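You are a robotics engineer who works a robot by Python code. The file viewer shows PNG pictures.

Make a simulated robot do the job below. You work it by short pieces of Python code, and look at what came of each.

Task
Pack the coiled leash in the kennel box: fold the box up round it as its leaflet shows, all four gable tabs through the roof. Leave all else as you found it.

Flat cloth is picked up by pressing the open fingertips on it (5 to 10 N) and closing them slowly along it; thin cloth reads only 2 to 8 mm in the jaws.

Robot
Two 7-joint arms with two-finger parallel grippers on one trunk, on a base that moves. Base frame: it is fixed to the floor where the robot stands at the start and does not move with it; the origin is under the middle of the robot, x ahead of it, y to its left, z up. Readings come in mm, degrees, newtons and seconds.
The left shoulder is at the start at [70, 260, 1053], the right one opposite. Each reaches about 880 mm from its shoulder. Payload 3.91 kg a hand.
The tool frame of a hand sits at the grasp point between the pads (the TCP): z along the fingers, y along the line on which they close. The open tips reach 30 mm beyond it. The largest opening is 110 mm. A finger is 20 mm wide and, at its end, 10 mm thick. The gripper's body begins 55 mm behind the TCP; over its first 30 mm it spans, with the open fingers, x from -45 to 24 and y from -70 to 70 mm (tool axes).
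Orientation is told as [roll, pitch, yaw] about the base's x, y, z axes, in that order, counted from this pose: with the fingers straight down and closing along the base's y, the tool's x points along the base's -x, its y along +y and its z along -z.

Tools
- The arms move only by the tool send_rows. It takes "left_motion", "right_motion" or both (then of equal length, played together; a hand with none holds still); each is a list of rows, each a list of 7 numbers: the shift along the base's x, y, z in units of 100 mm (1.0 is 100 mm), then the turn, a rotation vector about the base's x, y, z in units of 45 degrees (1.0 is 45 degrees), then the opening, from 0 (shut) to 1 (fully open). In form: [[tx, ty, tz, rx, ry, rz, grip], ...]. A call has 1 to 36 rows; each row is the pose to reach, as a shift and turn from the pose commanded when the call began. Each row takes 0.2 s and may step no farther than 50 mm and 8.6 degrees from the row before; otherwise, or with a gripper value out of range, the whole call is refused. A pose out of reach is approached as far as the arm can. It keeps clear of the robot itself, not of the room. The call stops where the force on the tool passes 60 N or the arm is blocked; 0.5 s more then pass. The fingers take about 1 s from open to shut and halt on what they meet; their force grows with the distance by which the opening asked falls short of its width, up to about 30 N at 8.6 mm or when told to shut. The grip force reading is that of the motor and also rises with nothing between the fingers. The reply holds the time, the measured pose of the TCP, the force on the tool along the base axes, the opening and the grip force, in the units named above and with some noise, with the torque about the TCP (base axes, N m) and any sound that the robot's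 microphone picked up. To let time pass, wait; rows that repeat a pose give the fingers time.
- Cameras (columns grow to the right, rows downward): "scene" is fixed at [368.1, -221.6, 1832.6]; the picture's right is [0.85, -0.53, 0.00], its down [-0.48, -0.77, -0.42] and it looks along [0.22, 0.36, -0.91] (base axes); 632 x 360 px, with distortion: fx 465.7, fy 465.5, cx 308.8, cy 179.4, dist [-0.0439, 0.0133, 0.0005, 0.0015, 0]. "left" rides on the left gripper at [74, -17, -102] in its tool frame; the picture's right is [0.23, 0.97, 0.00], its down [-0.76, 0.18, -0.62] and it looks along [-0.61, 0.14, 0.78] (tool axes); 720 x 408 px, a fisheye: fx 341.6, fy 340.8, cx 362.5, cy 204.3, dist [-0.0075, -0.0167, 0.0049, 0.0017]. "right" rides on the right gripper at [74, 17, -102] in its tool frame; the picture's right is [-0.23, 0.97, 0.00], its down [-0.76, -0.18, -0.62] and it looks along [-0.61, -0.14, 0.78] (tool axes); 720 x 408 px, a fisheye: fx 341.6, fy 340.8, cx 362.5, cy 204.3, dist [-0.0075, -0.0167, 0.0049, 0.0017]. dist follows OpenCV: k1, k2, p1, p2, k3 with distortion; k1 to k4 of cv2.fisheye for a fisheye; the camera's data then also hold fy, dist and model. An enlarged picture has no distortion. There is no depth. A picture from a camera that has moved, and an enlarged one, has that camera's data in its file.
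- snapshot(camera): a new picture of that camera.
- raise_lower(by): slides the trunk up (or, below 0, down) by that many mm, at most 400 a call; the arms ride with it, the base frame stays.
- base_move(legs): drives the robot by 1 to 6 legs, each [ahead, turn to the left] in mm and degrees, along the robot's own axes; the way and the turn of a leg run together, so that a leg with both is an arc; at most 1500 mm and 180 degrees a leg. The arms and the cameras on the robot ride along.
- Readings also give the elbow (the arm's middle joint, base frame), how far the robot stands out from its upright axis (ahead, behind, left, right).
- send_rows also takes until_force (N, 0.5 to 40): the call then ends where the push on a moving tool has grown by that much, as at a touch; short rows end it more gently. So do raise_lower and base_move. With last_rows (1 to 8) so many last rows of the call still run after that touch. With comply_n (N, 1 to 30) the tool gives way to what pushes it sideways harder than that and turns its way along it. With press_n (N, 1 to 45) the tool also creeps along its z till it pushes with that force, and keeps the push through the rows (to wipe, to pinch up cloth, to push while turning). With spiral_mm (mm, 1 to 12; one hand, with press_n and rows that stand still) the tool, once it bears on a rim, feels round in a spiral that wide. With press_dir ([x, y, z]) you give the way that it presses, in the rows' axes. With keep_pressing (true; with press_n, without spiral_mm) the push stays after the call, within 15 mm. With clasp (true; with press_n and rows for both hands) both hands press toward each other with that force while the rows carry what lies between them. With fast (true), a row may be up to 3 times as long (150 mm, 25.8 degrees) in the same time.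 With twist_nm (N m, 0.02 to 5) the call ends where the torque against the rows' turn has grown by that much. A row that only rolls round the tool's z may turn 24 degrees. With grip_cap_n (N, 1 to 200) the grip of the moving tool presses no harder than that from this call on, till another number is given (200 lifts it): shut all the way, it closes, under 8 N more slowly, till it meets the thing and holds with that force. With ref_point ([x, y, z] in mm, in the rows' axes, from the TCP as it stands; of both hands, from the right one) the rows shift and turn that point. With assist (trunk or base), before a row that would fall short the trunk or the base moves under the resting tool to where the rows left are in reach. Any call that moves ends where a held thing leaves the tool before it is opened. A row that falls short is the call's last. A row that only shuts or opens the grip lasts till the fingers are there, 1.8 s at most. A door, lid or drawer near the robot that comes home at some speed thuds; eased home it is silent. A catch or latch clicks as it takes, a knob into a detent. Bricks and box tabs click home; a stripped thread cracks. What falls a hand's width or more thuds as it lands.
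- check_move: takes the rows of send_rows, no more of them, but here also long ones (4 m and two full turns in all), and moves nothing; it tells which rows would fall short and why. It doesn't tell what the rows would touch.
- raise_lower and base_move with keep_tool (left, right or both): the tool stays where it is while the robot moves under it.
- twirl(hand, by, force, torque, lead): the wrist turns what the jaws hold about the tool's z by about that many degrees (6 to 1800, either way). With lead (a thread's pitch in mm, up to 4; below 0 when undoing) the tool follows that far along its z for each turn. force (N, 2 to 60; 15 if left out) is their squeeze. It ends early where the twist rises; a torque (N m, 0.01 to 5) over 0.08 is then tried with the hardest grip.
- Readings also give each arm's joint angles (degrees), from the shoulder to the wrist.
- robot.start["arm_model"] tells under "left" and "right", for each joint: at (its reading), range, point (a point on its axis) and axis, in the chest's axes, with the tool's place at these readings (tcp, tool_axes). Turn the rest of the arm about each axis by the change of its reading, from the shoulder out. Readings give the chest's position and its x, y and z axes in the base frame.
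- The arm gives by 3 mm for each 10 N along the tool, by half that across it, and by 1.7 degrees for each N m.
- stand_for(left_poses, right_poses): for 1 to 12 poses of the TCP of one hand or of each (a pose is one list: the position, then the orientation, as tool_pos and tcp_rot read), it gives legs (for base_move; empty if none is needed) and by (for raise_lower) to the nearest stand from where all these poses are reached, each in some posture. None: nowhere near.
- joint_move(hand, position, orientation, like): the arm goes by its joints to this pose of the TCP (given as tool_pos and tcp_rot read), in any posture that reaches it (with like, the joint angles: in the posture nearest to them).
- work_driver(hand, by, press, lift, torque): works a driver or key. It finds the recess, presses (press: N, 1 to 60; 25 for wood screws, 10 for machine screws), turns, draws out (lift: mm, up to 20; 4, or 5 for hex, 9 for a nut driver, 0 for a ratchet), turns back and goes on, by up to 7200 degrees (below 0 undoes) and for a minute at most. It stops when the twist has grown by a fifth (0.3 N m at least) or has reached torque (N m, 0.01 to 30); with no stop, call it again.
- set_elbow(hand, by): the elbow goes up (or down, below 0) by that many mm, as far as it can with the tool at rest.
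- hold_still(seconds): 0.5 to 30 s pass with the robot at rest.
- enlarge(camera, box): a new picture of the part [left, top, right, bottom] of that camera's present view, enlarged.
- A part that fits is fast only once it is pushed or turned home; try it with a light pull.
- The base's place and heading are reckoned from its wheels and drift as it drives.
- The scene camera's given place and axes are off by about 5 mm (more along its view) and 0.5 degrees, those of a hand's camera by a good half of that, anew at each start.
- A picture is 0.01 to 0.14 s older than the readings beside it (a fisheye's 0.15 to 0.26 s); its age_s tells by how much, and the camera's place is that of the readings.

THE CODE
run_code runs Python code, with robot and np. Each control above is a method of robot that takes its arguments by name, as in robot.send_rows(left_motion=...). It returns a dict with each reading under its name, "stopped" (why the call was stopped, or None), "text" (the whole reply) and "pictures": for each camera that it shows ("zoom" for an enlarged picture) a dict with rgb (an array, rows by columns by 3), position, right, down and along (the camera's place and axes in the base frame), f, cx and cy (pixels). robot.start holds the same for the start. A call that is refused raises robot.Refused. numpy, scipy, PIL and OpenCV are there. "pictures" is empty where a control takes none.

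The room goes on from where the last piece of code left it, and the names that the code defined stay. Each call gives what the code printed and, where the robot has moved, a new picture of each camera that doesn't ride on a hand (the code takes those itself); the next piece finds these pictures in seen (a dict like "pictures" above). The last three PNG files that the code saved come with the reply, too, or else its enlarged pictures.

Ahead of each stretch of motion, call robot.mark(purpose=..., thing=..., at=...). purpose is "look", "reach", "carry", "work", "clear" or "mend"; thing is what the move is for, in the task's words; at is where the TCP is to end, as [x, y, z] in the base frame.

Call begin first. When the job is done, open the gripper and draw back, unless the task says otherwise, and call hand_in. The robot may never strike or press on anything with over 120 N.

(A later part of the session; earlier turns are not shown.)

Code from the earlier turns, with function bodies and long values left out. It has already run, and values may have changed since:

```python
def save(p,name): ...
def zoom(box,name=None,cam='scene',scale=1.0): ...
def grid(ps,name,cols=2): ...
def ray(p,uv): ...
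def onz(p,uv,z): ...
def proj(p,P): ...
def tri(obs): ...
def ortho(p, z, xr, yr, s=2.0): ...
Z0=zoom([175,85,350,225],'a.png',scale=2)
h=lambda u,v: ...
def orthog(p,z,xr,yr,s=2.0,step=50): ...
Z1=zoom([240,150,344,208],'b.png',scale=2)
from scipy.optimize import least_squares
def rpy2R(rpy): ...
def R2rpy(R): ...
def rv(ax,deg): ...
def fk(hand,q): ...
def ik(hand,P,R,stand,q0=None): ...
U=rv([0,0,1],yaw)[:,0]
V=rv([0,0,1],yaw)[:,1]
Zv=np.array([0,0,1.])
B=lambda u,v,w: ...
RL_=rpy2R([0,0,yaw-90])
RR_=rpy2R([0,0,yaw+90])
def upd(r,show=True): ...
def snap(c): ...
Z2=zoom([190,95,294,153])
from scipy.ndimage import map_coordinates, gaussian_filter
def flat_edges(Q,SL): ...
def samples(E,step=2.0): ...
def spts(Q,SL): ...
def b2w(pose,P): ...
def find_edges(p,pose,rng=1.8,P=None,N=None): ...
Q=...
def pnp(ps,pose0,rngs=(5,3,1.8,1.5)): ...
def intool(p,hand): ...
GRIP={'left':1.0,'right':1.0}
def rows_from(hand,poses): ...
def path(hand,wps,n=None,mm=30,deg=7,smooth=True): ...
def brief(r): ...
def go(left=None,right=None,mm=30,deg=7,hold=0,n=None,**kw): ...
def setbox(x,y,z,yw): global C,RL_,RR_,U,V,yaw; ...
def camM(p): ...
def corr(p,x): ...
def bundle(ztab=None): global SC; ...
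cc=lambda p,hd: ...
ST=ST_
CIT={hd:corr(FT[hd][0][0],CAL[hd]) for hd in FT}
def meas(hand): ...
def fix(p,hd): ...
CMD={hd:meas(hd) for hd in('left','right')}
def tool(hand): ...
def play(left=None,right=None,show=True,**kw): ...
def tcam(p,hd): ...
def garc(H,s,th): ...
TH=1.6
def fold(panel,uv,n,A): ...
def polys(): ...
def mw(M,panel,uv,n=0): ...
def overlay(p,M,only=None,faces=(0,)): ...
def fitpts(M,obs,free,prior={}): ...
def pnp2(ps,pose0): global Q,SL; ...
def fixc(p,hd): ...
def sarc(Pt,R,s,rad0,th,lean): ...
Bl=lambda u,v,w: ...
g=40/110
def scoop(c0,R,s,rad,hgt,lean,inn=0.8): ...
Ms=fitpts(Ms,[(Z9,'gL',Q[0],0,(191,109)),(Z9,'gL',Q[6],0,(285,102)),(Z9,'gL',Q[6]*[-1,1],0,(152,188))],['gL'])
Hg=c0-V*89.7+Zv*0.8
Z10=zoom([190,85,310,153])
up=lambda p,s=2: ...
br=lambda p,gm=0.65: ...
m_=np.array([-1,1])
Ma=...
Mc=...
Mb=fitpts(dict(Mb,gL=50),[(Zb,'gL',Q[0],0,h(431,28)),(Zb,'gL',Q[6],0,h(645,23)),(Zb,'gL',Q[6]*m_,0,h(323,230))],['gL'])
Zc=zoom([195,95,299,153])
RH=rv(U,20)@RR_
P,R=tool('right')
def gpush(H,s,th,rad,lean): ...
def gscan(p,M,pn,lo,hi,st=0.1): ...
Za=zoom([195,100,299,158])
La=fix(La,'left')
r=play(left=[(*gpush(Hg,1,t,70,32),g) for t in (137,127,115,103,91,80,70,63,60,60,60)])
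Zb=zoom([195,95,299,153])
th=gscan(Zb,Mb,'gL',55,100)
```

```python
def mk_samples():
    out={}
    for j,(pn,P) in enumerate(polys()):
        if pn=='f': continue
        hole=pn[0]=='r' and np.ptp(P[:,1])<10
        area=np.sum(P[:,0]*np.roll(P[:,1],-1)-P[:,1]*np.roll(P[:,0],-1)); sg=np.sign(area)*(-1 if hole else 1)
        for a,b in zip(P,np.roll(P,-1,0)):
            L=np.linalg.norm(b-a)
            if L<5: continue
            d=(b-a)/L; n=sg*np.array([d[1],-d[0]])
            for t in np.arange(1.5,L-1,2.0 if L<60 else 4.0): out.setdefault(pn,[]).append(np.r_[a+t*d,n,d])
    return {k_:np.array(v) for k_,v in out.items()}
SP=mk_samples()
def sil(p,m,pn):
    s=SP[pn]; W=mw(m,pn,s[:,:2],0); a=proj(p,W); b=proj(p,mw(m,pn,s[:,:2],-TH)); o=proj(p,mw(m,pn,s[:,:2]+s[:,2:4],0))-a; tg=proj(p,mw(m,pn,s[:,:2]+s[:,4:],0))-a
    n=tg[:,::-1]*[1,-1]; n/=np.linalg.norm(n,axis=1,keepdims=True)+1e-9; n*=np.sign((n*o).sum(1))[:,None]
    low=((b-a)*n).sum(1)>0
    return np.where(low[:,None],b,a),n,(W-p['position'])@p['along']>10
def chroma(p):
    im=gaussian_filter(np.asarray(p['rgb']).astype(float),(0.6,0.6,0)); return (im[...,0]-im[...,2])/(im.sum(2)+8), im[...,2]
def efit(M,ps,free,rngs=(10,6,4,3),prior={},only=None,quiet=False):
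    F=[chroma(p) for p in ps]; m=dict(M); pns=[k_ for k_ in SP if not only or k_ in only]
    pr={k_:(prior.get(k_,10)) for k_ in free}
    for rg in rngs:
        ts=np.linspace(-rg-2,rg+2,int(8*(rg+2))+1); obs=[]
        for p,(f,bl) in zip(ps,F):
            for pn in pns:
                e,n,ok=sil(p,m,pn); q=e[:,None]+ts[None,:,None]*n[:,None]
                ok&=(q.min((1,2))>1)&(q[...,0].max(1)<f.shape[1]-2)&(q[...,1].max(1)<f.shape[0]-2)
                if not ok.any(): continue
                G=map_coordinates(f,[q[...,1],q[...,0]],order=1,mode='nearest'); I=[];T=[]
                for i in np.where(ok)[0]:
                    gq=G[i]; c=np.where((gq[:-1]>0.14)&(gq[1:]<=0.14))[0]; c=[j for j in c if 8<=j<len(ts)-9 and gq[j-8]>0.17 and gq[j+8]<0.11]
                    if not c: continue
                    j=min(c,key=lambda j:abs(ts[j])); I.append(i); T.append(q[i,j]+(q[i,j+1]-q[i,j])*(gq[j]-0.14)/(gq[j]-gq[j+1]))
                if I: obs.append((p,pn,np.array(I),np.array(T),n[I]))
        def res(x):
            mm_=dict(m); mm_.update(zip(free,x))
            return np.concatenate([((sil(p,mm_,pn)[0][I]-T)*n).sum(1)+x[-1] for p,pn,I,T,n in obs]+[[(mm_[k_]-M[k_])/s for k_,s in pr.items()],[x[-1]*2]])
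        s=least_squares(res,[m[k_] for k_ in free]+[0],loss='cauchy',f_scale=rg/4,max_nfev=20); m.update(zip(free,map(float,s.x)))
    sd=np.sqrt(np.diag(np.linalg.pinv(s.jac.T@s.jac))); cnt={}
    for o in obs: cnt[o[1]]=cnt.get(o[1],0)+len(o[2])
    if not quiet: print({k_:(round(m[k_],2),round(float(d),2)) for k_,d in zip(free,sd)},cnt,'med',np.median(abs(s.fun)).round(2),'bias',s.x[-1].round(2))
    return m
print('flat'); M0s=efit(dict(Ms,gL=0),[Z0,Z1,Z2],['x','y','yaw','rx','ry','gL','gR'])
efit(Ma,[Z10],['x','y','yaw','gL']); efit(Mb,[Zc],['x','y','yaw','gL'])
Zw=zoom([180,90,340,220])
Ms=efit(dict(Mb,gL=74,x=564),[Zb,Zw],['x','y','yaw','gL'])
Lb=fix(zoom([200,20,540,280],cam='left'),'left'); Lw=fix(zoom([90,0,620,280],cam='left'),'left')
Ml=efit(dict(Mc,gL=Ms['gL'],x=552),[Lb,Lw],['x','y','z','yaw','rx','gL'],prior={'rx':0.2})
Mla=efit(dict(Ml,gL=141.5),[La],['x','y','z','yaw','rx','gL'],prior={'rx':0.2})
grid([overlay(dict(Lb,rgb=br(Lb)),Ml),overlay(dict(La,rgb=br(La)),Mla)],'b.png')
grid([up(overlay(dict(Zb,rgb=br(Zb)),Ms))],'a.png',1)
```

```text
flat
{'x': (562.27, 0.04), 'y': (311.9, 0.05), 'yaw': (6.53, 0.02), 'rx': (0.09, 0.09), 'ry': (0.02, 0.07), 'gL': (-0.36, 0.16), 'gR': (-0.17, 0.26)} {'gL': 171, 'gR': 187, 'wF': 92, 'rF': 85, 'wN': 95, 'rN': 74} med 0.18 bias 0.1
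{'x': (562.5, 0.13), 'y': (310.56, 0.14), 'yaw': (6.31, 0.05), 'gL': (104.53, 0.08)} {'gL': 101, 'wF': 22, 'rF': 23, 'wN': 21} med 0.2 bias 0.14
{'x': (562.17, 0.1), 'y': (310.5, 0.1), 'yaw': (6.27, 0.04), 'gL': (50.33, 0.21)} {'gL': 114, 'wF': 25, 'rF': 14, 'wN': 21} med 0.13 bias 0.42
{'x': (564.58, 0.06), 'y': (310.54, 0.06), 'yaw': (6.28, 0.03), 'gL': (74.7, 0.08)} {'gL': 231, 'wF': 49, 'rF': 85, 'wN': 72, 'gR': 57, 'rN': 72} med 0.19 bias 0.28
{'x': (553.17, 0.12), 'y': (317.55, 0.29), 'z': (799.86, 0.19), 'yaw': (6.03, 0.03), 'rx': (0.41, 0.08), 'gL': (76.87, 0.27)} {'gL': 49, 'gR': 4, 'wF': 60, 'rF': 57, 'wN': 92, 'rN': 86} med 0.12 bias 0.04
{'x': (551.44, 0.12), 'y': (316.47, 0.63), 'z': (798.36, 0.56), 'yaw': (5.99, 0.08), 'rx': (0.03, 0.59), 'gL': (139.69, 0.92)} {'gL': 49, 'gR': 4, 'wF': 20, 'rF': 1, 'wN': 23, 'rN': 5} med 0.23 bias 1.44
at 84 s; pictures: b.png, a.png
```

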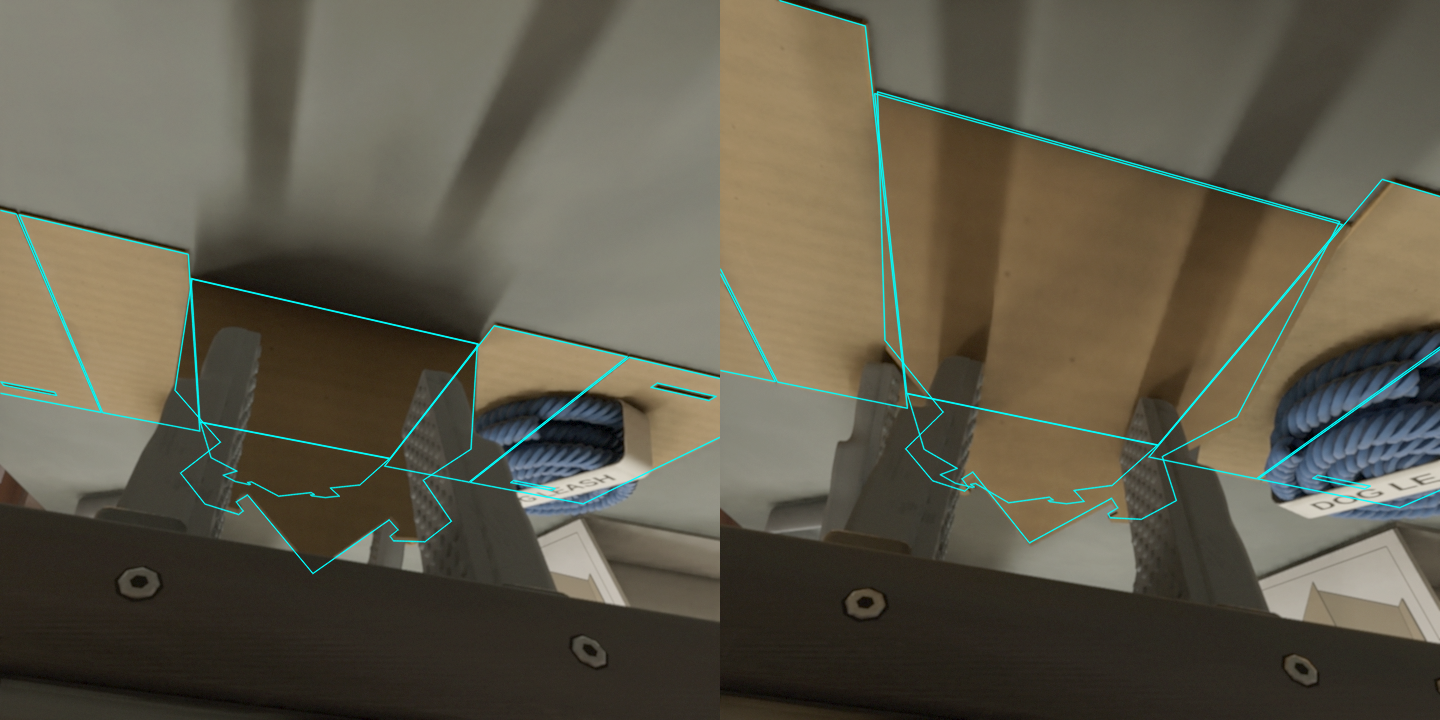

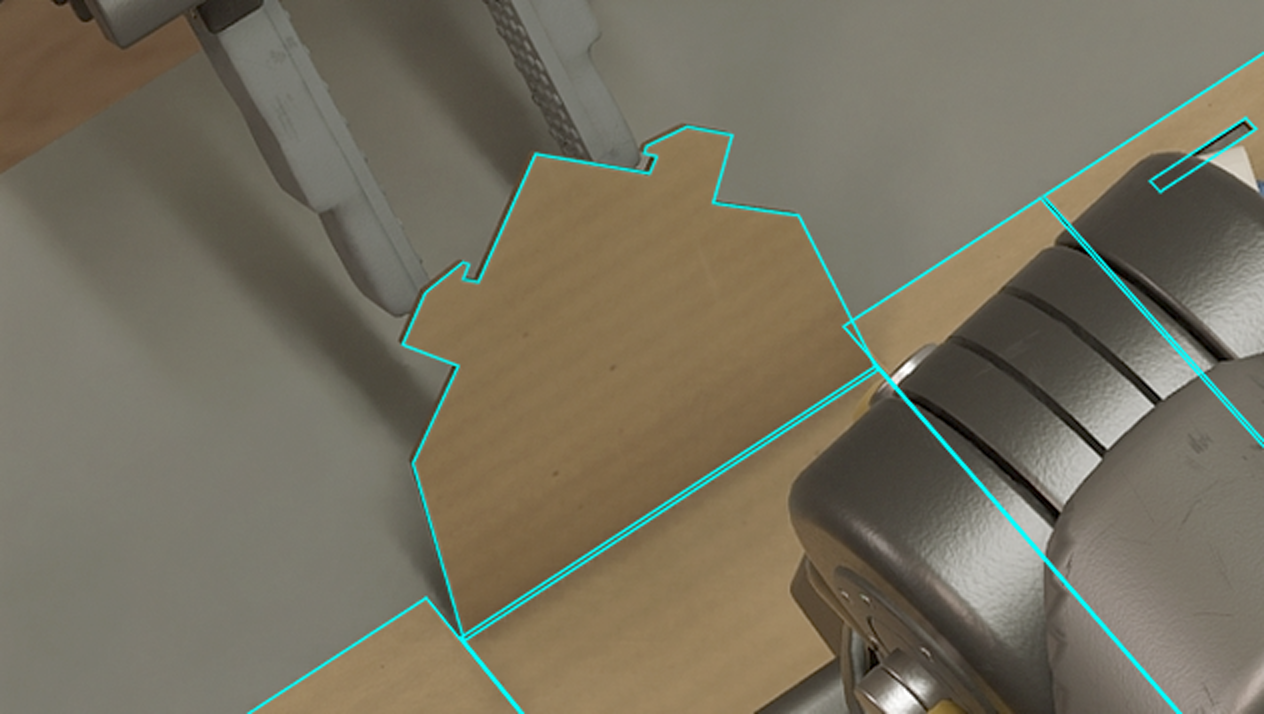

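```python
for HZ,VG in((-0.8,59.4),(0,58.6)):
    print(HZ,VG); a=efit(Ms,[Zb,Zw],['x','y','yaw','gL'],rngs=(5,3)); b=efit(Ml,[Lb,Lw],['x','y','z','yaw','rx','ry','gL'],rngs=(5,3)); c=efit(dict(a,gL=141.5),[Za],['gL'],rngs=(6,3)); d=efit(dict(Ma,gL=104.5),[Z10],['x','y','yaw','gL'],rngs=(5,3))
Hg=Hg+2.3*U
def ln(t): return float(np.interp(t,[120,160],[32,18]))
robot.mark(purpose='work',thing='kennel box: back gable (crease)',at=list(gpush(Hg,1,162,70,18)[0]))
r=play(left=[(*gpush(Hg,1,t,70,ln(t)),g) for t in (68,82,97,112,127,140,151,158,161,162,162,162,162)])
Za=zoom([195,100,299,158])
r=play(left=[(*gpush(Hg,1,t,70,ln(t)),g) for t in (157,146,133,120,107,96,86,79,76,76,76)])
Zb=zoom([195,95,299,153]); Zw=zoom([180,90,340,220])
Ms=efit(dict(Ms,gL=88),[Zb,Zw],['x','y','yaw','gL'],rngs=(20,10,5,3))
Lb=fix(zoom([200,20,540,280],cam='left'),'left'); Lw=fix(zoom([90,0,620,280],cam='left'),'left')
Ml=efit(dict(Ml,gL=Ms['gL']),[Lb,Lw],['x','y','z','yaw','rx','ry','gL'])
grid([up(overlay(dict(Za,rgb=br(Za)),dict(Ms,gL=161.5))),up(overlay(dict(Zb,rgb=br(Zb)),Ms))],'a.png',1)
```

```text
-0.8 59.4
{'x': (564.46, 0.06), 'y': (310.53, 0.06), 'yaw': (6.29, 0.03), 'gL': (74.62, 0.08)} {'gL': 231, 'wF': 49, 'rF': 85, 'wN': 72, 'gR': 56, 'rN': 71} med 0.22 bias 0.27
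{'x': (553.01, 0.12), 'y': (317.63, 0.28), 'z': (800.0, 0.18), 'yaw': (6.19, 0.04), 'rx': (0.35, 0.07), 'ry': (-0.15, 0.03), 'gL': (75.57, 0.24)} {'gL': 47, 'gR': 5, 'wF': 60, 'rF': 55, 'wN': 93, 'rN': 86} med 0.1 bias 0.02
{'gL': (141.58, 0.26)} {'gL': 15, 'wF': 29, 'rF': 21, 'wN': 29, 'rN': 2} med 0.2 bias 0.22
{'x': (562.26, 0.12), 'y': (310.51, 0.14), 'yaw': (6.3, 0.05), 'gL': (104.28, 0.08)} {'gL': 102, 'wF': 22, 'rF': 21, 'wN': 21} med 0.18 bias 0.25
0 58.6
{'x': (564.26, 0.07), 'y': (310.5, 0.06), 'yaw': (6.31, 0.03), 'gL': (75.43, 0.09)} {'gL': 232, 'wF': 48, 'rF': 85, 'wN': 72, 'gR': 55, 'rN': 72} med 0.29 bias 0.22
{'x': (552.83, 0.12), 'y': (317.67, 0.28), 'z': (800.06, 0.19), 'yaw': (6.25, 0.04), 'rx': (0.32, 0.07), 'ry': (-0.19, 0.03), 'gL': (73.8, 0.22)} {'gL': 48, 'gR': 6, 'wF': 60, 'rF': 56, 'wN': 93, 'rN': 86} med 0.1 bias -0.04
{'gL': (141.57, 0.26)} {'gL': 15, 'wF': 29, 'rF': 21, 'wN': 29, 'rN': 2} med 0.22 bias 0.2
{'x': (562.32, 0.14), 'y': (310.57, 0.14), 'yaw': (6.3, 0.05), 'gL': (104.74, 0.09)} {'gL': 102, 'wF': 22, 'rF': 21, 'wN': 21} med 0.23 bias 0.12
t 86.6 stopped: None
  left [548.4, 331.8, 847.2] [-0.1, -18.1, -83.7] F [-0.7, -0.2, -0.6] T [0.03, 0.0, 0.04] w 40.2 gf 0.1
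  right [554.5, 271.3, 832.8] [0.0, -20.1, 96.1] F [0.2, -0.7, 7.9] T [-0.05, 0.04, 0.03] w 102.1 gf 0.1
  > left_mean force: [-0.51, -0.15, 0.44]
  > right_mean force: [0.28, -1.06, 7.13]
  > right_still pressing with: 8
  > left joints allow a turn about the tool's z of: [280.0, -70.0]
t 88.9 stopped: None
  left [541.7, 421.7, 887.9] [0.0, -32.1, -83.8] F [0.6, -0.1, -0.7] T [0.0, 0.01, 0.02] w 40.2 gf 0.2
  right [554.5, 271.3, 832.8] [0.0, -20.1, 96.1] F [0.4, -0.9, 6.4] T [-0.01, 0.06, 0.0] w 102.1 gf 0.0
  > left_mean force: [0.58, -0.33, 0.49]
  > right_mean force: [-0.31, -0.77, 7.11]
  > right_still pressing with: 8
  > left joints allow a turn about the tool's z of: [260.0, -80.0]
{'x': (564.35, 0.08), 'y': (310.52, 0.06), 'yaw': (6.27, 0.03), 'gL': (85.33, 0.08)} {'gL': 227, 'wF': 49, 'rF': 83, 'wN': 73, 'gR': 63, 'rN': 75} med 0.31 bias 0.21
{'x': (552.78, 0.11), 'y': (317.72, 0.26), 'z': (799.79, 0.2), 'yaw': (6.04, 0.04), 'rx': (0.31, 0.07), 'ry': (-0.05, 0.03), 'gL': (82.94, 0.28)} {'gL': 62, 'wF': 61, 'rF': 50, 'wN': 94, 'rN': 83} med 0.12 bias -0.08
at 89 s; pictures: scene, a.png
```

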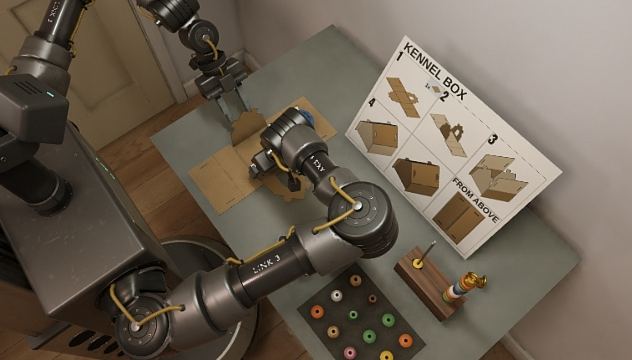

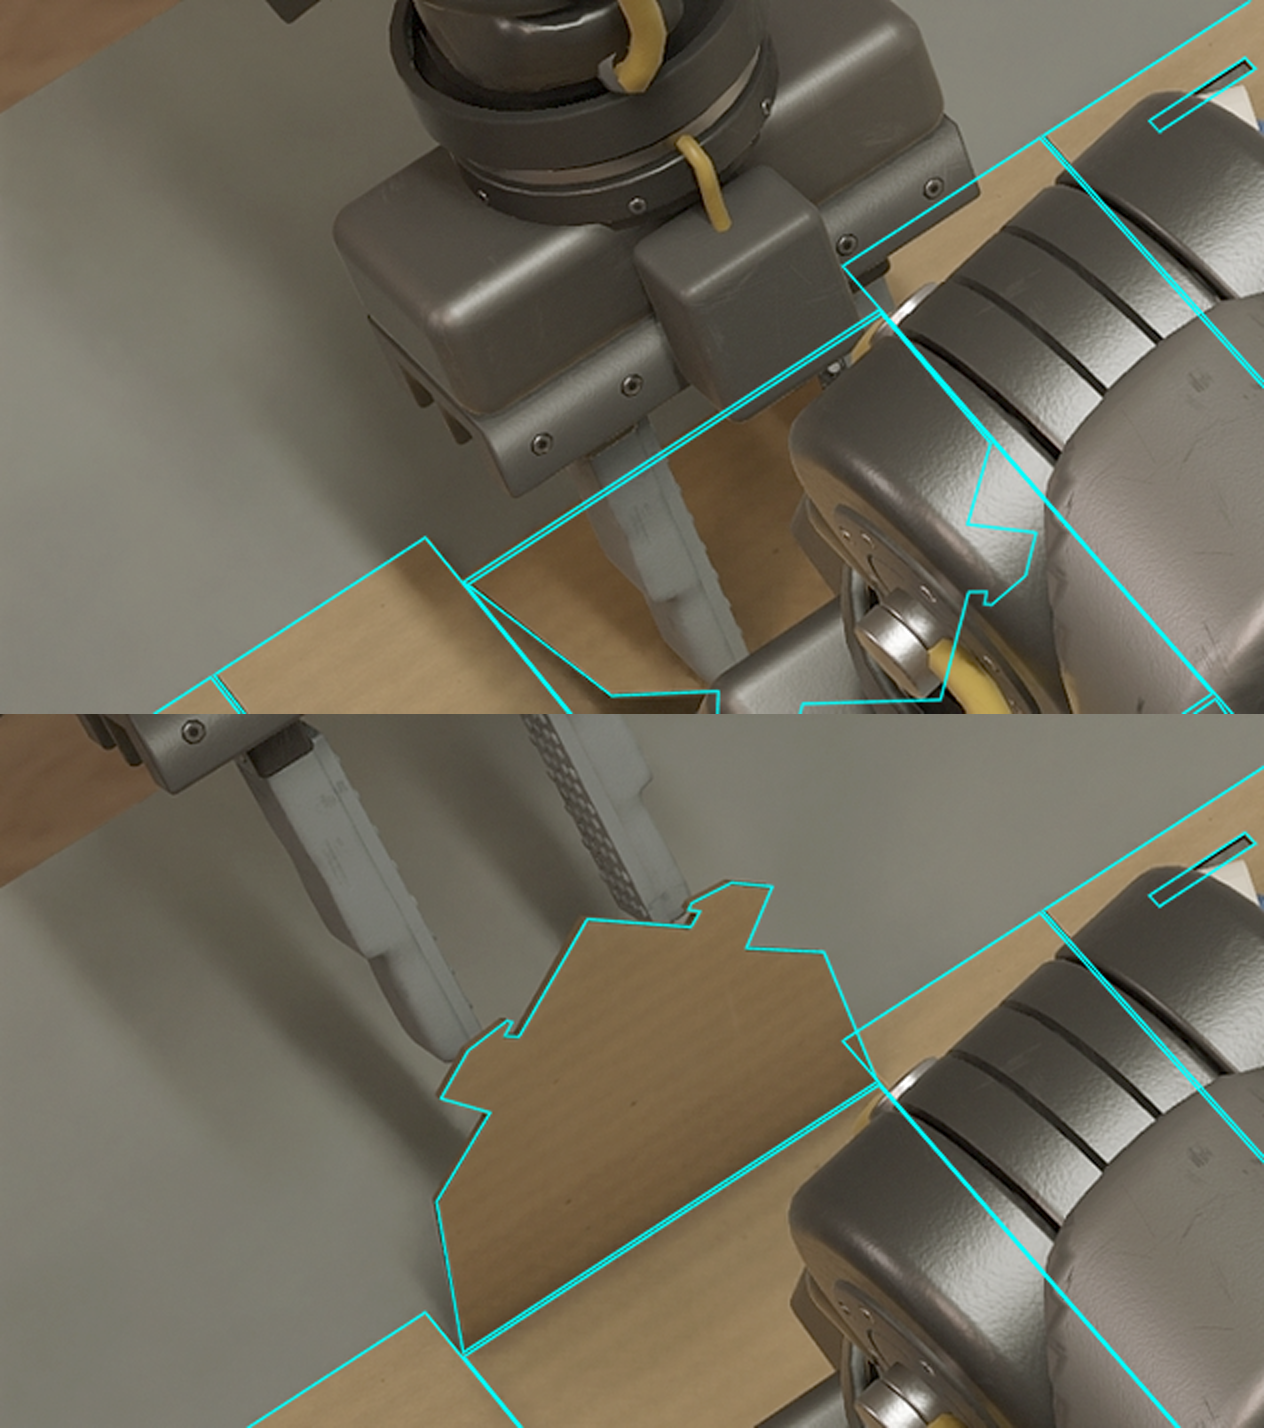

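```python
HZ,VG=-0.8,59.4
Ms=efit(Ms,[Zb,Zw],['x','y','yaw','gL'],rngs=(5,3))
def ln(t): return float(np.interp(t,[115,165],[32,17]))
robot.mark(purpose='work',thing='kennel box: back gable (crease)',at=list(gpush(Hg,1,172,78,17)[0]))
rd=lambda t:float(np.interp(t,[140,170],[70,80]))
r=play(left=[(*gpush(Hg,1,t,rd(t),ln(t)),g) for t in (83,97,112,127,142,155,164,169,172,172,172,172)])
Za=zoom([195,100,299,158]); La=fix(zoom([200,0,540,280],cam='left'),'left')
r=play(left=[(*gpush(Hg,1,t,rd(t),ln(t)),g) for t in (167,156,143,129,115,103,93,85,81,81,81)])
Zb=zoom([195,95,299,153]); Zw=zoom([180,90,340,220])
Ms=efit(dict(Ms,gL=89),[Zb,Zw],['x','y','yaw','gL'],rngs=(20,10,5,3))
Lb=fix(zoom([200,20,540,280],cam='left'),'left'); Lw=fix(zoom([90,0,620,280],cam='left'),'left')
Ml=efit(dict(Ml,gL=Ms['gL']),[Lb,Lw],['x','y','z','yaw','rx','ry','gL'])
grid([up(overlay(dict(Za,rgb=br(Za)),dict(Ms,gL=171.5))),up(overlay(dict(Zb,rgb=br(Zb)),Ms))],'a.png',1)
```

```text
{'x': (564.49, 0.06), 'y': (310.53, 0.06), 'yaw': (6.26, 0.03), 'gL': (84.68, 0.07)} {'gL': 223, 'wF': 49, 'rF': 83, 'wN': 73, 'gR': 63, 'rN': 73} med 0.22 bias 0.25
t 91.6 stopped: None
  left [552.0, 319.9, 841.0] [0.2, -17.1, -83.9] F [1.7, 2.6, 8.2] T [0.08, 0.02, -0.01] w 40.2 gf 0.1
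  right [554.5, 271.3, 832.8] [0.1, -20.0, 96.2] F [-0.6, -0.5, 6.0] T [0.0, 0.05, 0.0] w 102.1 gf 0.1
  > left_mean force: [1.51, 2.76, 6.75]
  > right_mean force: [0.46, -1.12, 8.16]
  > right_still pressing with: 8
  > left joints allow a turn about the tool's z of: [180.0, -70.0]
t 93.9 stopped: None
  left [543.2, 414.3, 890.1] [-0.2, -32.3, -83.8] F [0.5, -0.6, -0.3] T [-0.04, -0.03, 0.0] w 40.2 gf 0.1
  right [554.5, 271.3, 832.8] [-0.1, -20.1, 96.1] F [-0.6, -1.3, 6.9] T [-0.02, 0.05, -0.04] w 102.1 gf 0.0
  > left_mean force: [-0.16, 0.28, -0.33]
  > right_mean force: [0.3, -0.67, 7.22]
  > right_still pressing with: 8
  > left joints allow a turn about the tool's z of: [260.0, -80.0]
{'x': (564.54, 0.07), 'y': (310.54, 0.06), 'yaw': (6.26, 0.03), 'gL': (93.11, 0.06)} {'gL': 213, 'wF': 48, 'rF': 83, 'wN': 76, 'gR': 65, 'rN': 74} med 0.22 bias 0.24
{'x': (552.6, 0.11), 'y': (317.0, 0.24), 'z': (800.04, 0.2), 'yaw': (5.97, 0.04), 'rx': (0.28, 0.07), 'ry': (-0.07, 0.04), 'gL': (94.2, 0.66)} {'gL': 93, 'wF': 60, 'rF': 47, 'wN': 93, 'rN': 83} med 0.16 bias 0.13
at 94 s; pictures: scene, a.png
```

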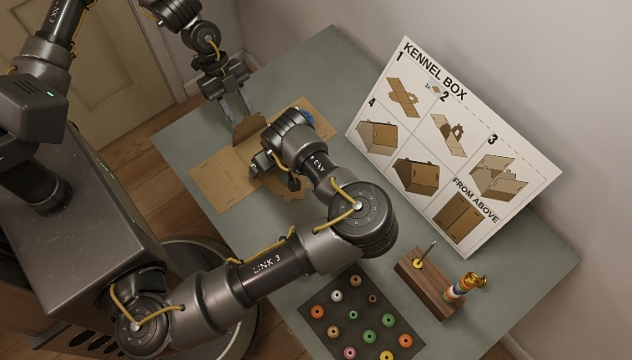

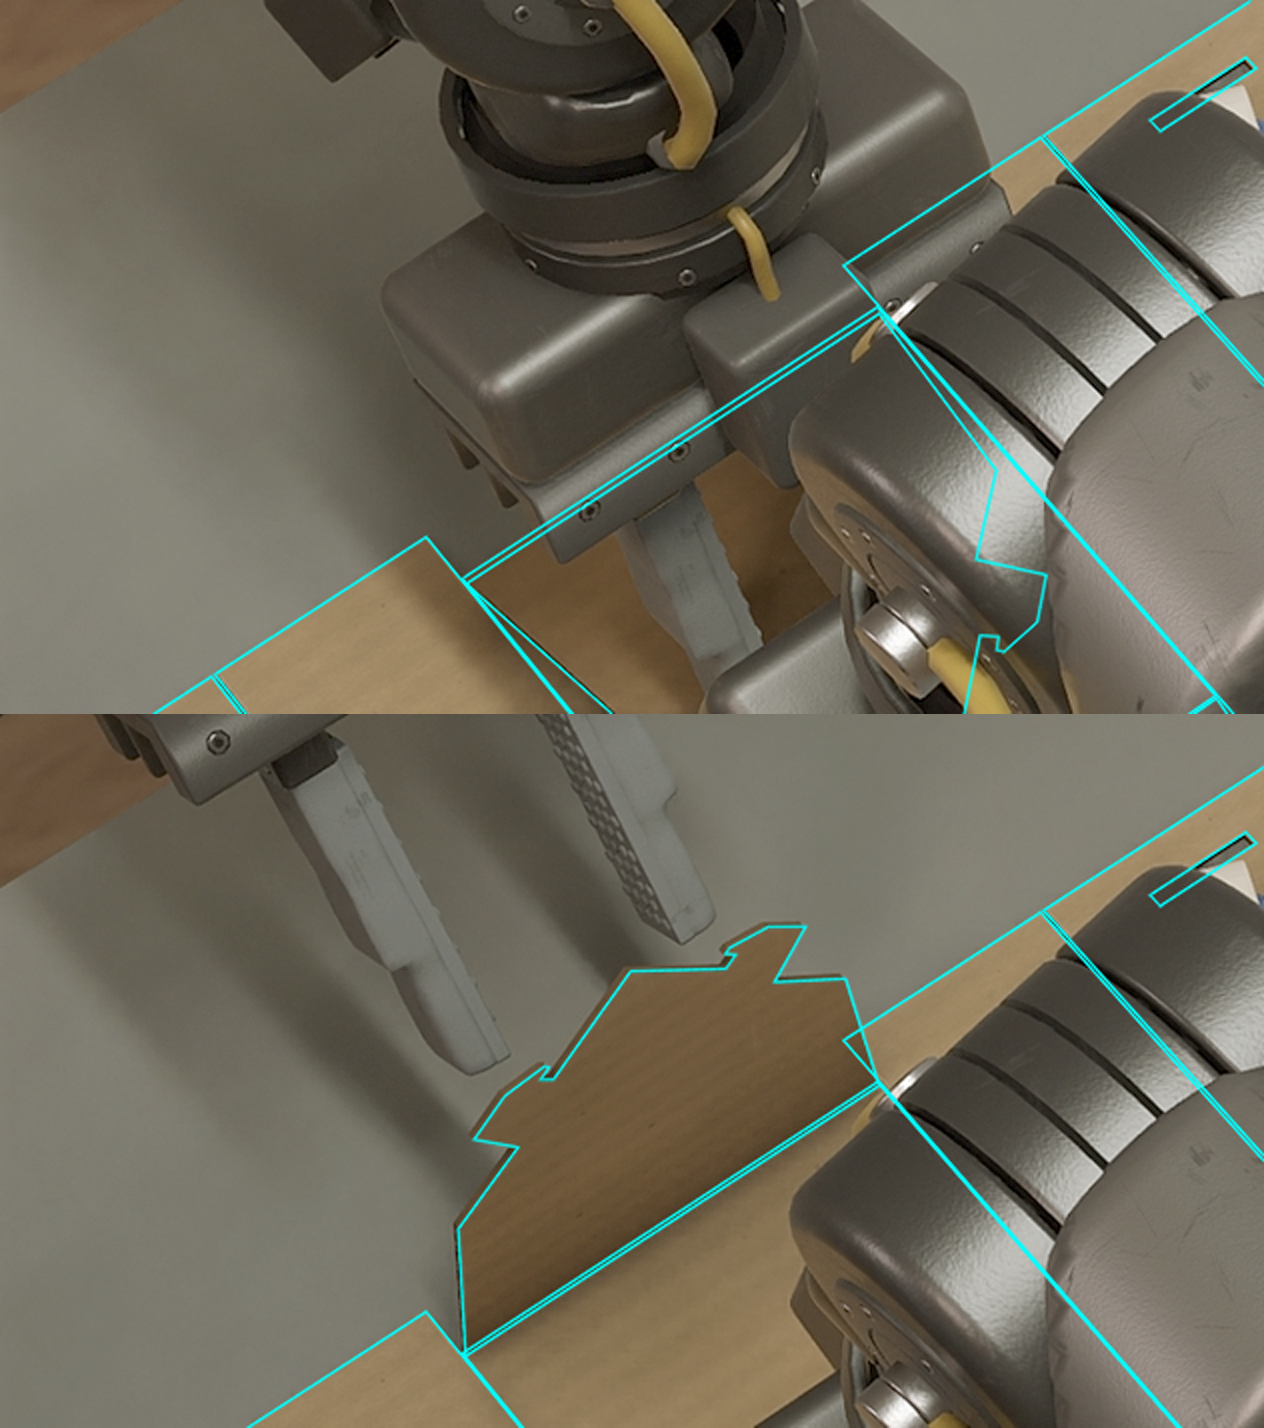

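```python
for hd in CIT: CIT[hd]['position']=np.array([0,0,30.])+(CIT[hd]['position']-[0,0,30])*1.012
Lb=fix(Lb,'left');Lw=fix(Lw,'left'); Ml=efit(dict(Ml,gL=Ms['gL']),[Lb,Lw],['x','y','z','yaw','rx','ry'])
def views(hd,boxes=([40,0,330,290],[220,0,520,280],[420,0,700,280]),f=None): return [(f or fix)(zoom(b,cam=hd),hd) for b in boxes]
Rv=views('right'); Mr=efit(dict(Ml,x=552,y=320,z=801),Rv,['x','y','z','yaw','rx','ry'],rngs=(20,10,5,3))
print(CMD['left'][0],CMD['right'][0],ST['right_elbow'],ST['left_elbow'])
setbox(552.5,319.3,801.6,6.15)
def tipat(P,R,t=(0,0,30)): return np.array(P)-R@np.array(t,float)
LH=rv(U,-40)@RL_
robot.mark(purpose='reach',thing='kennel box: door gable',at=list(B(0,-166,30)))
r=go(left=[(tipat(B(0,92,55),LH,(10,0,30)),LH,1.0),(tipat(B(0,72,22),LH,(10,0,30)),LH,1.0)],right=[(B(0,-56,44),rv(U,17)@RR_,95/110),(B(0,-155,44),RR_,40/110),(B(0,-166,35),RR_,40/110)],mm=22,grip_cap_n=200,hold=1)
Lv=views('left',f=fixc); Ml=efit(dict(Ml,y=319),Lv,['x','y','z','yaw','rx','ry'],rngs=(20,10,5,3))
Rv=views('right',f=fixc); Mr=efit(Mr,Rv,['x','y','z','yaw','rx','ry'],rngs=(20,10,5,3))
grid([overlay(Lv[1],Ml),overlay(Rv[1],Mr)],'a.png')
```

```text
{'x': (552.16, 0.1), 'y': (318.63, 0.23), 'z': (801.01, 0.19), 'yaw': (6.0, 0.04), 'rx': (0.34, 0.07), 'ry': (-0.1, 0.03)} {'gL': 96, 'wF': 60, 'rF': 48, 'wN': 93, 'rN': 83} med 0.17 bias 0.2
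{'x': (552.87, 0.06), 'y': (318.15, 0.04), 'z': (801.38, 0.05), 'yaw': (5.92, 0.03), 'rx': (0.0, 0.04), 'ry': (-0.22, 0.03)} {'gL': 17, 'gR': 115, 'wF': 94, 'rF': 58, 'wN': 89, 'rN': 82} med 0.19 bias 0.0
[541.76478854 416.66952007 890.02060846] [554.5 271.3 832.8] [561.0, -47.0, 1138.2] [415.3, 761.9, 1158.3]
t 96.0 stopped: None
  left [542.6, 401.4, 851.9] [0.2, -40.1, -83.9] F [0.1, -0.2, -0.5] T [-0.01, -0.02, -0.01] w 110.0 gf 0.1
  right [569.2, 155.4, 833.9] [0.0, -0.1, 96.1] F [0.7, -0.2, 1.1] T [-0.01, 0.0, -0.02] w 40.0 gf 0.1
  > left joints allow a turn about the tool's z of: [260.0, -90.0]
  > right joints allow a turn about the tool's z of: [70.0, -270.0]
{'x': (552.16, 0.09), 'y': (318.27, 0.21), 'z': (802.33, 0.14), 'yaw': (6.14, 0.06), 'rx': (0.44, 0.1), 'ry': (0.1, 0.03)} {'gL': 175, 'wF': 67, 'wN': 66, 'rN': 64, 'rF': 38} med 0.37 bias 0.22
{'x': (552.84, 0.34), 'y': (321.5, 0.98), 'z': (795.51, 1.81), 'yaw': (6.89, 0.18), 'rx': (0.34, 1.0), 'ry': (2.66, 0.35)} {'gR': 59, 'wN': 1, 'rN': 14} med 0.17 bias 1.77
at 96 s; pictures: scene, a.png
```

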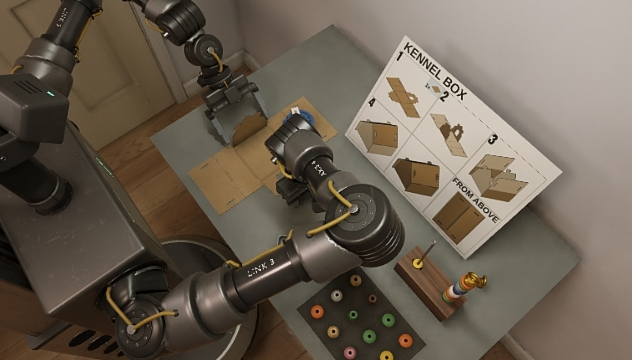

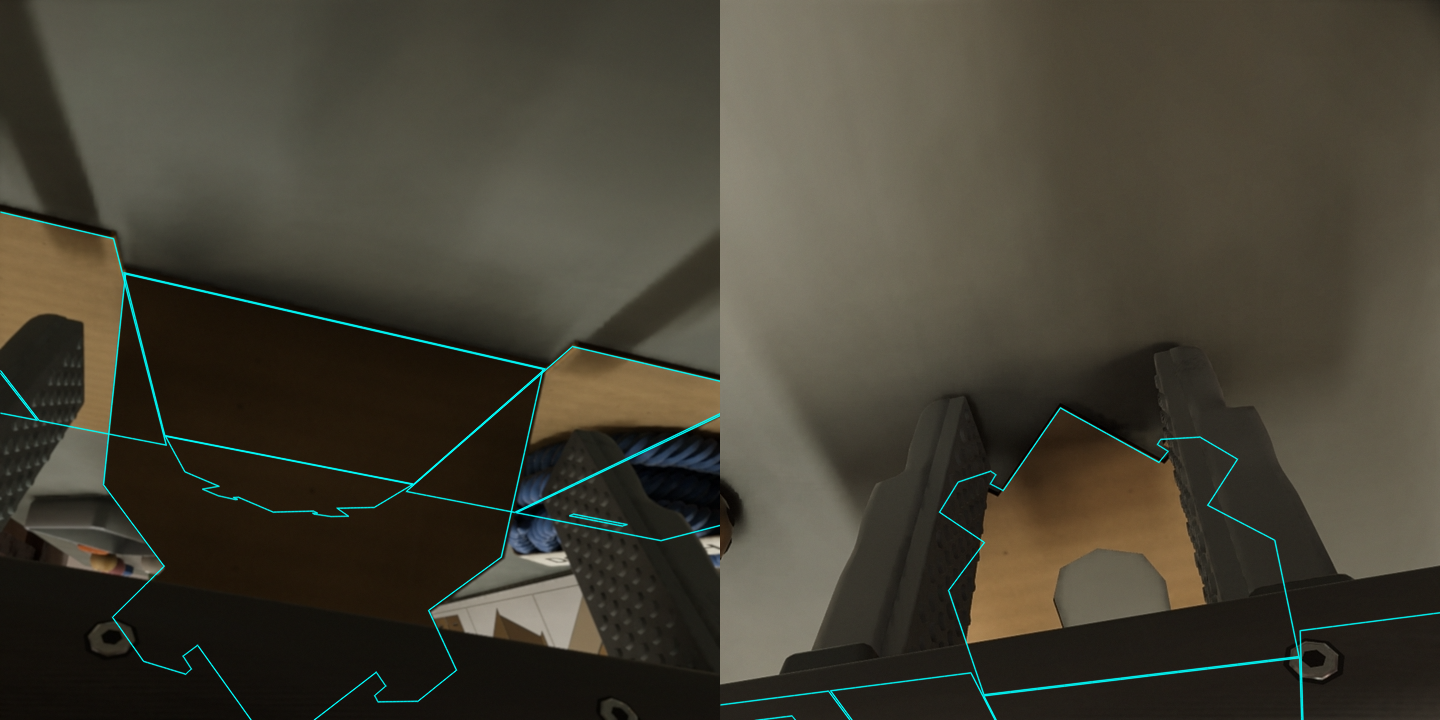

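```python
def scene(free=('x','y','yaw','gL'),boxes=([195,95,299,153],[180,90,340,220]),rngs=(16,8,4,3),**kw):
    global Ms,ZS
    ZS=[zoom(b) for b in boxes]; Ms=efit(dict(Ms,**kw),ZS,list(free),rngs=rngs)
scene()
Mr=efit(dict(Mr,x=552.8,y=319,z=801.4,yaw=6.1,rx=0,ry=0),Rv[1:2],['x','y'],only=['gR'])
MB=lambda m,u,v,w:np.array([m['x'],m['y'],801.6])+u*U+v*V+w*Zv
r=go(left=[(tipat(MB(Ml,0,64,3.5),LH,(10,0,30)),LH,1.0)],mm=10,show=False)
P,R=tool('left'); r=play(left=[(P,R,1.0)]*4,press_n=16,press_dir=[0,0,-1],keep_pressing=True)
g=40/110
r=go(right=[(MB(Mr,0,-165,24),RR_,None)],mm=2,until_force=2.5)
P,R=tool('right'); P=P-[0,0,0.5]
r=go(right=[(P+0.5*V,R,g),(P+12*V,R,g)],mm=1.5,until_force=6)
scene()
grid([snap('right'),overlay(ZS[0],Ms)],'a.png')
```

```text
{'x': (564.73, 0.07), 'y': (309.48, 0.06), 'yaw': (6.35, 0.03), 'gL': (93.0, 0.07)} {'gL': 191, 'wF': 47, 'rF': 98, 'wN': 68, 'gR': 39, 'rN': 75} med 0.19 bias 0.3
{'x': (554.55, 0.13), 'y': (317.56, 0.22)} {'gR': 13} med 0.22 bias -0.02
t 98.1 stopped: None
  left [544.9, 393.1, 830.3] [0.1, -40.7, -83.9] F [0.6, 1.1, 15.5] T [-0.16, 0.23, -0.05] w 109.9 gf 0.0
  right [568.8, 155.0, 833.6] [0.0, -0.1, 96.1] F [0.1, 0.3, 0.0] T [-0.02, 0.02, 0.0] w 40.0 gf 0.1
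  > left_mean force: [0.4, 1.47, 11.64]
  > left_still pressing with: 16
  > right_mean force: [-0.04, 0.36, 0.19]
  > left joints allow a turn about the tool's z of: [260.0, -90.0]
t 99.5 stopped: stopped in row 5 (right hand): the force on the tool changed by as much as was asked; the commanded pose now lies on the row's line, as far along as the tool got
  left [544.8, 393.1, 830.3] [0.1, -40.6, -83.9] F [1.3, 1.2, 15.5] T [-0.2, 0.24, 0.0] w 109.9 gf 0.1
  right [568.5, 152.6, 830.4] [0.0, -0.1, 96.1] F [0.4, 0.3, -0.4] T [-0.01, 0.0, -0.01] w 40.0 gf 0.1
  > left_still pressing with: 16
  > right joints allow a turn about the tool's z of: [80.0, -270.0]
  > stopped in row 5 (right hand): the force on the tool changed by as much as was asked; the commanded pose now lies on the row's line, as far along as the tool got
t 101.4 stopped: stopped in row 7 (right hand): the force on the tool changed by as much as was asked; the commanded pose now lies on the row's line, as far along as the tool got
  left [544.8, 393.1, 830.3] [0.1, -40.6, -83.9] F [0.5, 2.2, 13.8] T [-0.17, 0.24, -0.05] w 109.9 gf 0.0
  right [569.5, 158.1, 830.3] [0.0, 0.0, 96.0] F [0.7, -2.6, 0.0] T [-0.07, 0.01, -0.01] w 40.0 gf 0.0
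  > left_still pressing with: 16
  > right joints allow a turn about the tool's z of: [70.0, -270.0]
  > stopped in row 7 (right hand): the force on the tool changed by as much as was asked; the commanded pose now lies on the row's line, as far along as the tool got
{'x': (564.83, 0.06), 'y': (309.32, 0.07), 'yaw': (6.38, 0.03), 'gL': (92.89, 0.07)} {'gL': 235, 'wF': 34, 'rF': 95, 'wN': 58, 'gR': 42, 'rN': 71} med 0.23 bias 0.33
at 101 s; pictures: scene, a.png
```

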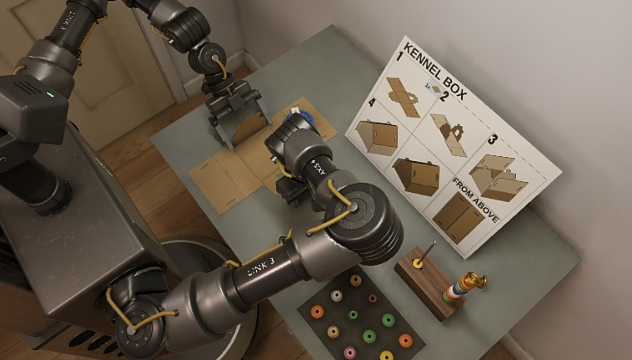

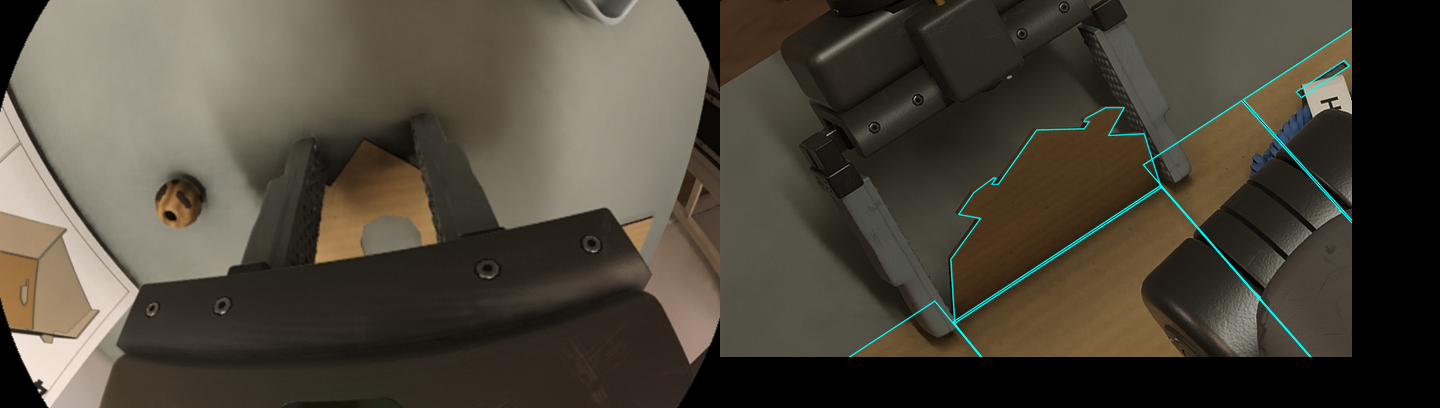

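```python
P,R=tool('right'); c0=P+R@[-10,0,30]
robot.mark(purpose='work',thing='kennel box: door gable',at=list(scoop(c0,R,-1,89.7,10.6,32)[0]))
ps=[(*scoop(c0,R,-1,89.7,-1.3,0,0.2),g)]*2+[(*scoop(c0,R,-1,89.7,20*np.sin(np.radians(l))-d,l),g) for l,d in((8,1),(16,.7),(24,.3),(32,-1),(32,-1),(32,-1))]
r=play(right=ps,press_n=6,press_dir=list(V))
Rv=views('right',f=fixc); Mr=efit(dict(Mr,gR=8),Rv,['x','y','z','yaw','gR'],rngs=(20,10,5,3),prior={'z':1,'yaw':.3})
grid([overlay(Rv[1],Mr),snap('right')],'a.png')
```

```text
t 103.3 stopped: None
  left [545.0, 395.0, 831.5] [0.1, -40.4, -84.0] F [0.4, 4.3, 15.5] T [-0.08, 0.23, -0.05] w 109.9 gf 0.2
  right [569.7, 151.2, 832.0] [0.2, -31.5, 96.0] F [-1.5, -3.8, 0.8] T [0.0, 0.01, 0.0] w 40.2 gf 0.0
  > left_mean force: [-0.72, 3.85, 15.16]
  > left_still pressing with: 16
  > right_mean force: [0.64, -5.57, 0.93]
  > right joints allow a turn about the tool's z of: [90.0, -250.0]
{'x': (552.1, 0.21), 'y': (319.83, 0.55), 'z': (801.88, 0.16), 'yaw': (6.18, 0.07), 'gR': (10.75, 0.1)} {'gR': 18, 'wF': 50, 'rF': 68, 'wN': 54, 'gL': 1, 'rN': 96} med 0.17 bias 0.2
at 103 s; pictures: scene, a.png
```

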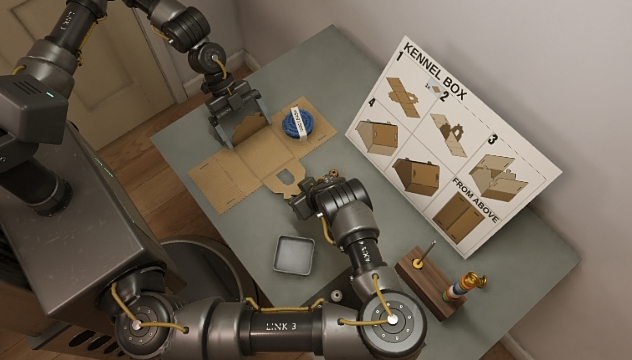

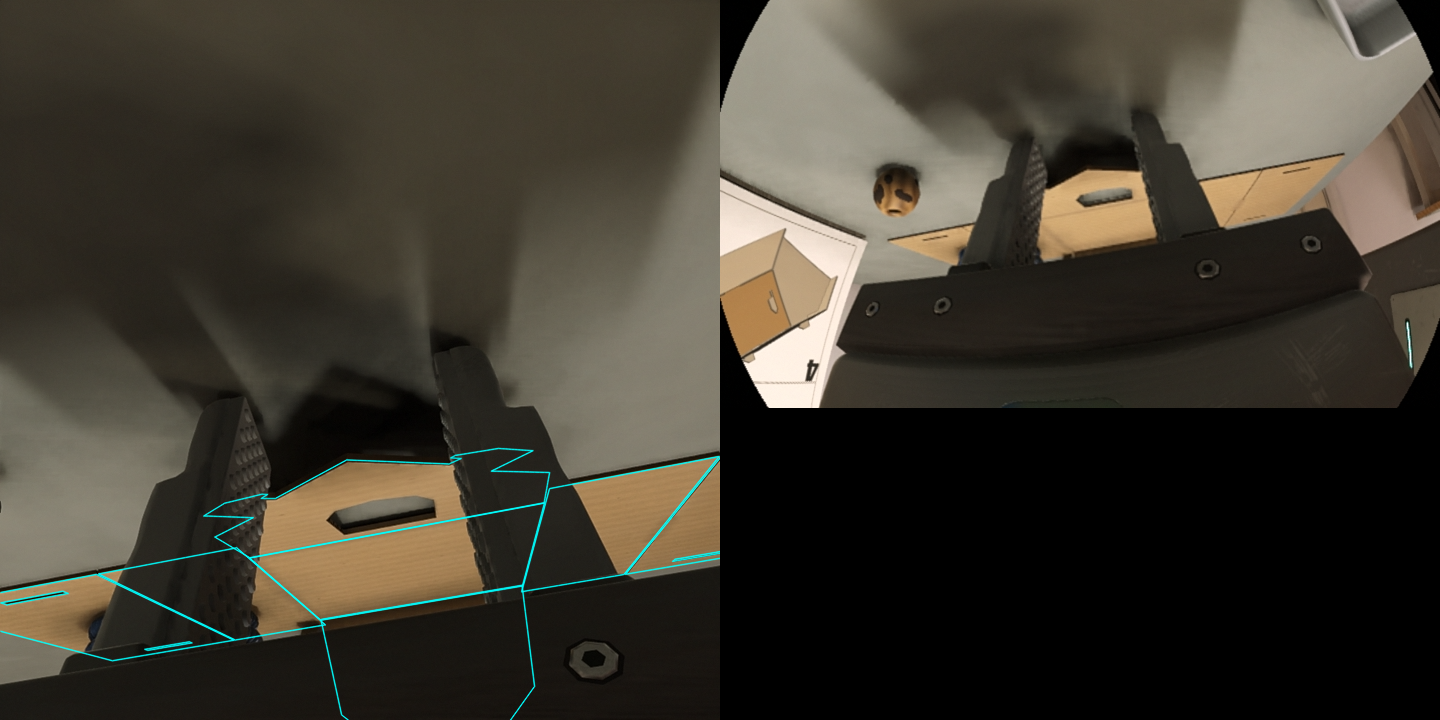

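```python
print(ST['right_elbow'])
Hr=mw(Mr,'f',(0,-VG),HZ)[0]; Hr[2]=801.0; Hr-=0.5*V
P,R=tool('right'); c1=P+R@[-10,0,30]; r0=np.hypot((c1-Hr)@V,(c1-Hr)[2]); print(r0,(c1-Hr)@U)
seq=[(11,r0-0.7),(17,r0-2),(25,r0-5),(35,r0-9),(47,73)]+[(t,rd(t)) for t in (61,76,91,106,121,136,149,159,164,166,166,166,166)]
robot.mark(purpose='work',thing='kennel box: door gable (crease)',at=list(gpush(Hr,-1,166,79,17)[0]))
r=play(right=[(*gpush(Hr,-1,t,q_,ln(t)),g) for t,q_ in seq])
Ra=views('right',f=fixc)
r=play(right=[(*gpush(Hr,-1,t,rd(t),ln(t)),g) for t in (161,150,137,123,109,96,85,77,73,73,73)])
Rv=views('right',f=fixc)
th=gscan(Rv[1],Mr,'gR',72,100); print(th)
Mr=efit(dict(Mr,gR=th[0],gL=Ms['gL']),Rv,['x','y','z','yaw','rx','ry','gR'],rngs=(20,10,5,3))
scene(free=('x','y','yaw','gL','gR'),boxes=([195,95,299,153],[180,90,340,220],[230,130,334,188]),gR=Mr['gR'])
grid([overlay(dict(Rv[1],rgb=br(Rv[1])),Mr),overlay(dict(Ra[1],rgb=br(Ra[1])),dict(Mr,gR=166)),overlay(ZS[1],Ms),overlay(ZS[2],Ms)],'a.png')
```

```text
[508.4, -208.8, 1100.9]
85.81428018739653 -0.6348710858657568
t 107.7 stopped: None
  left [545.0, 395.0, 831.5] [0.2, -40.4, -83.8] F [-1.1, 3.3, 14.6] T [-0.1, 0.21, 0.02] w 109.9 gf 0.0
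  right [553.2, 315.8, 846.7] [-0.2, -17.7, 96.5] F [0.4, -0.1, 0.3] T [0.0, 0.01, 0.0] w 40.2 gf 0.2
  > left_mean force: [-1.08, 3.23, 15.59]
  > left_still pressing with: 16
  > right_mean force: [0.3, -0.12, 0.3]
  > right joints allow a turn about the tool's z of: [70.0, -280.0]
t 110.0 stopped: None
  left [545.0, 394.9, 831.5] [0.2, -40.4, -83.8] F [-0.6, 3.2, 15.2] T [-0.11, 0.25, -0.01] w 109.9 gf 0.1
  right [564.2, 214.9, 885.6] [-0.1, -32.2, 96.3] F [0.4, -0.1, 0.3] T [-0.02, 0.01, -0.03] w 40.2 gf 0.1
  > left_mean force: [-0.42, 3.29, 15.09]
  > left_still pressing with: 16
  > right_mean force: [-0.16, 0.04, 0.13]
  > right joints allow a turn about the tool's z of: [80.0, -260.0]
(np.float64(90.19999999999897), np.float64(0.007841167080755529))
{'x': (552.7, 0.41), 'y': (317.78, 0.29), 'z': (801.74, 0.23), 'yaw': (6.64, 0.13), 'rx': (-0.55, 0.11), 'ry': (0.51, 0.12), 'gR': (101.94, 2.12)} {'gL': 52, 'gR': 94, 'wF': 53, 'rF': 42, 'wN': 110, 'rN': 81} med 0.28 bias 0.41
{'x': (564.87, 0.06), 'y': (310.26, 0.06), 'yaw': (6.48, 0.03), 'gL': (92.86, 0.07), 'gR': (83.92, 0.28)} {'gL': 261, 'gR': 33, 'wF': 36, 'rF': 117, 'wN': 71, 'rN': 71} med 0.24 bias 0.29
at 110 s; pictures: scene, a.png
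```

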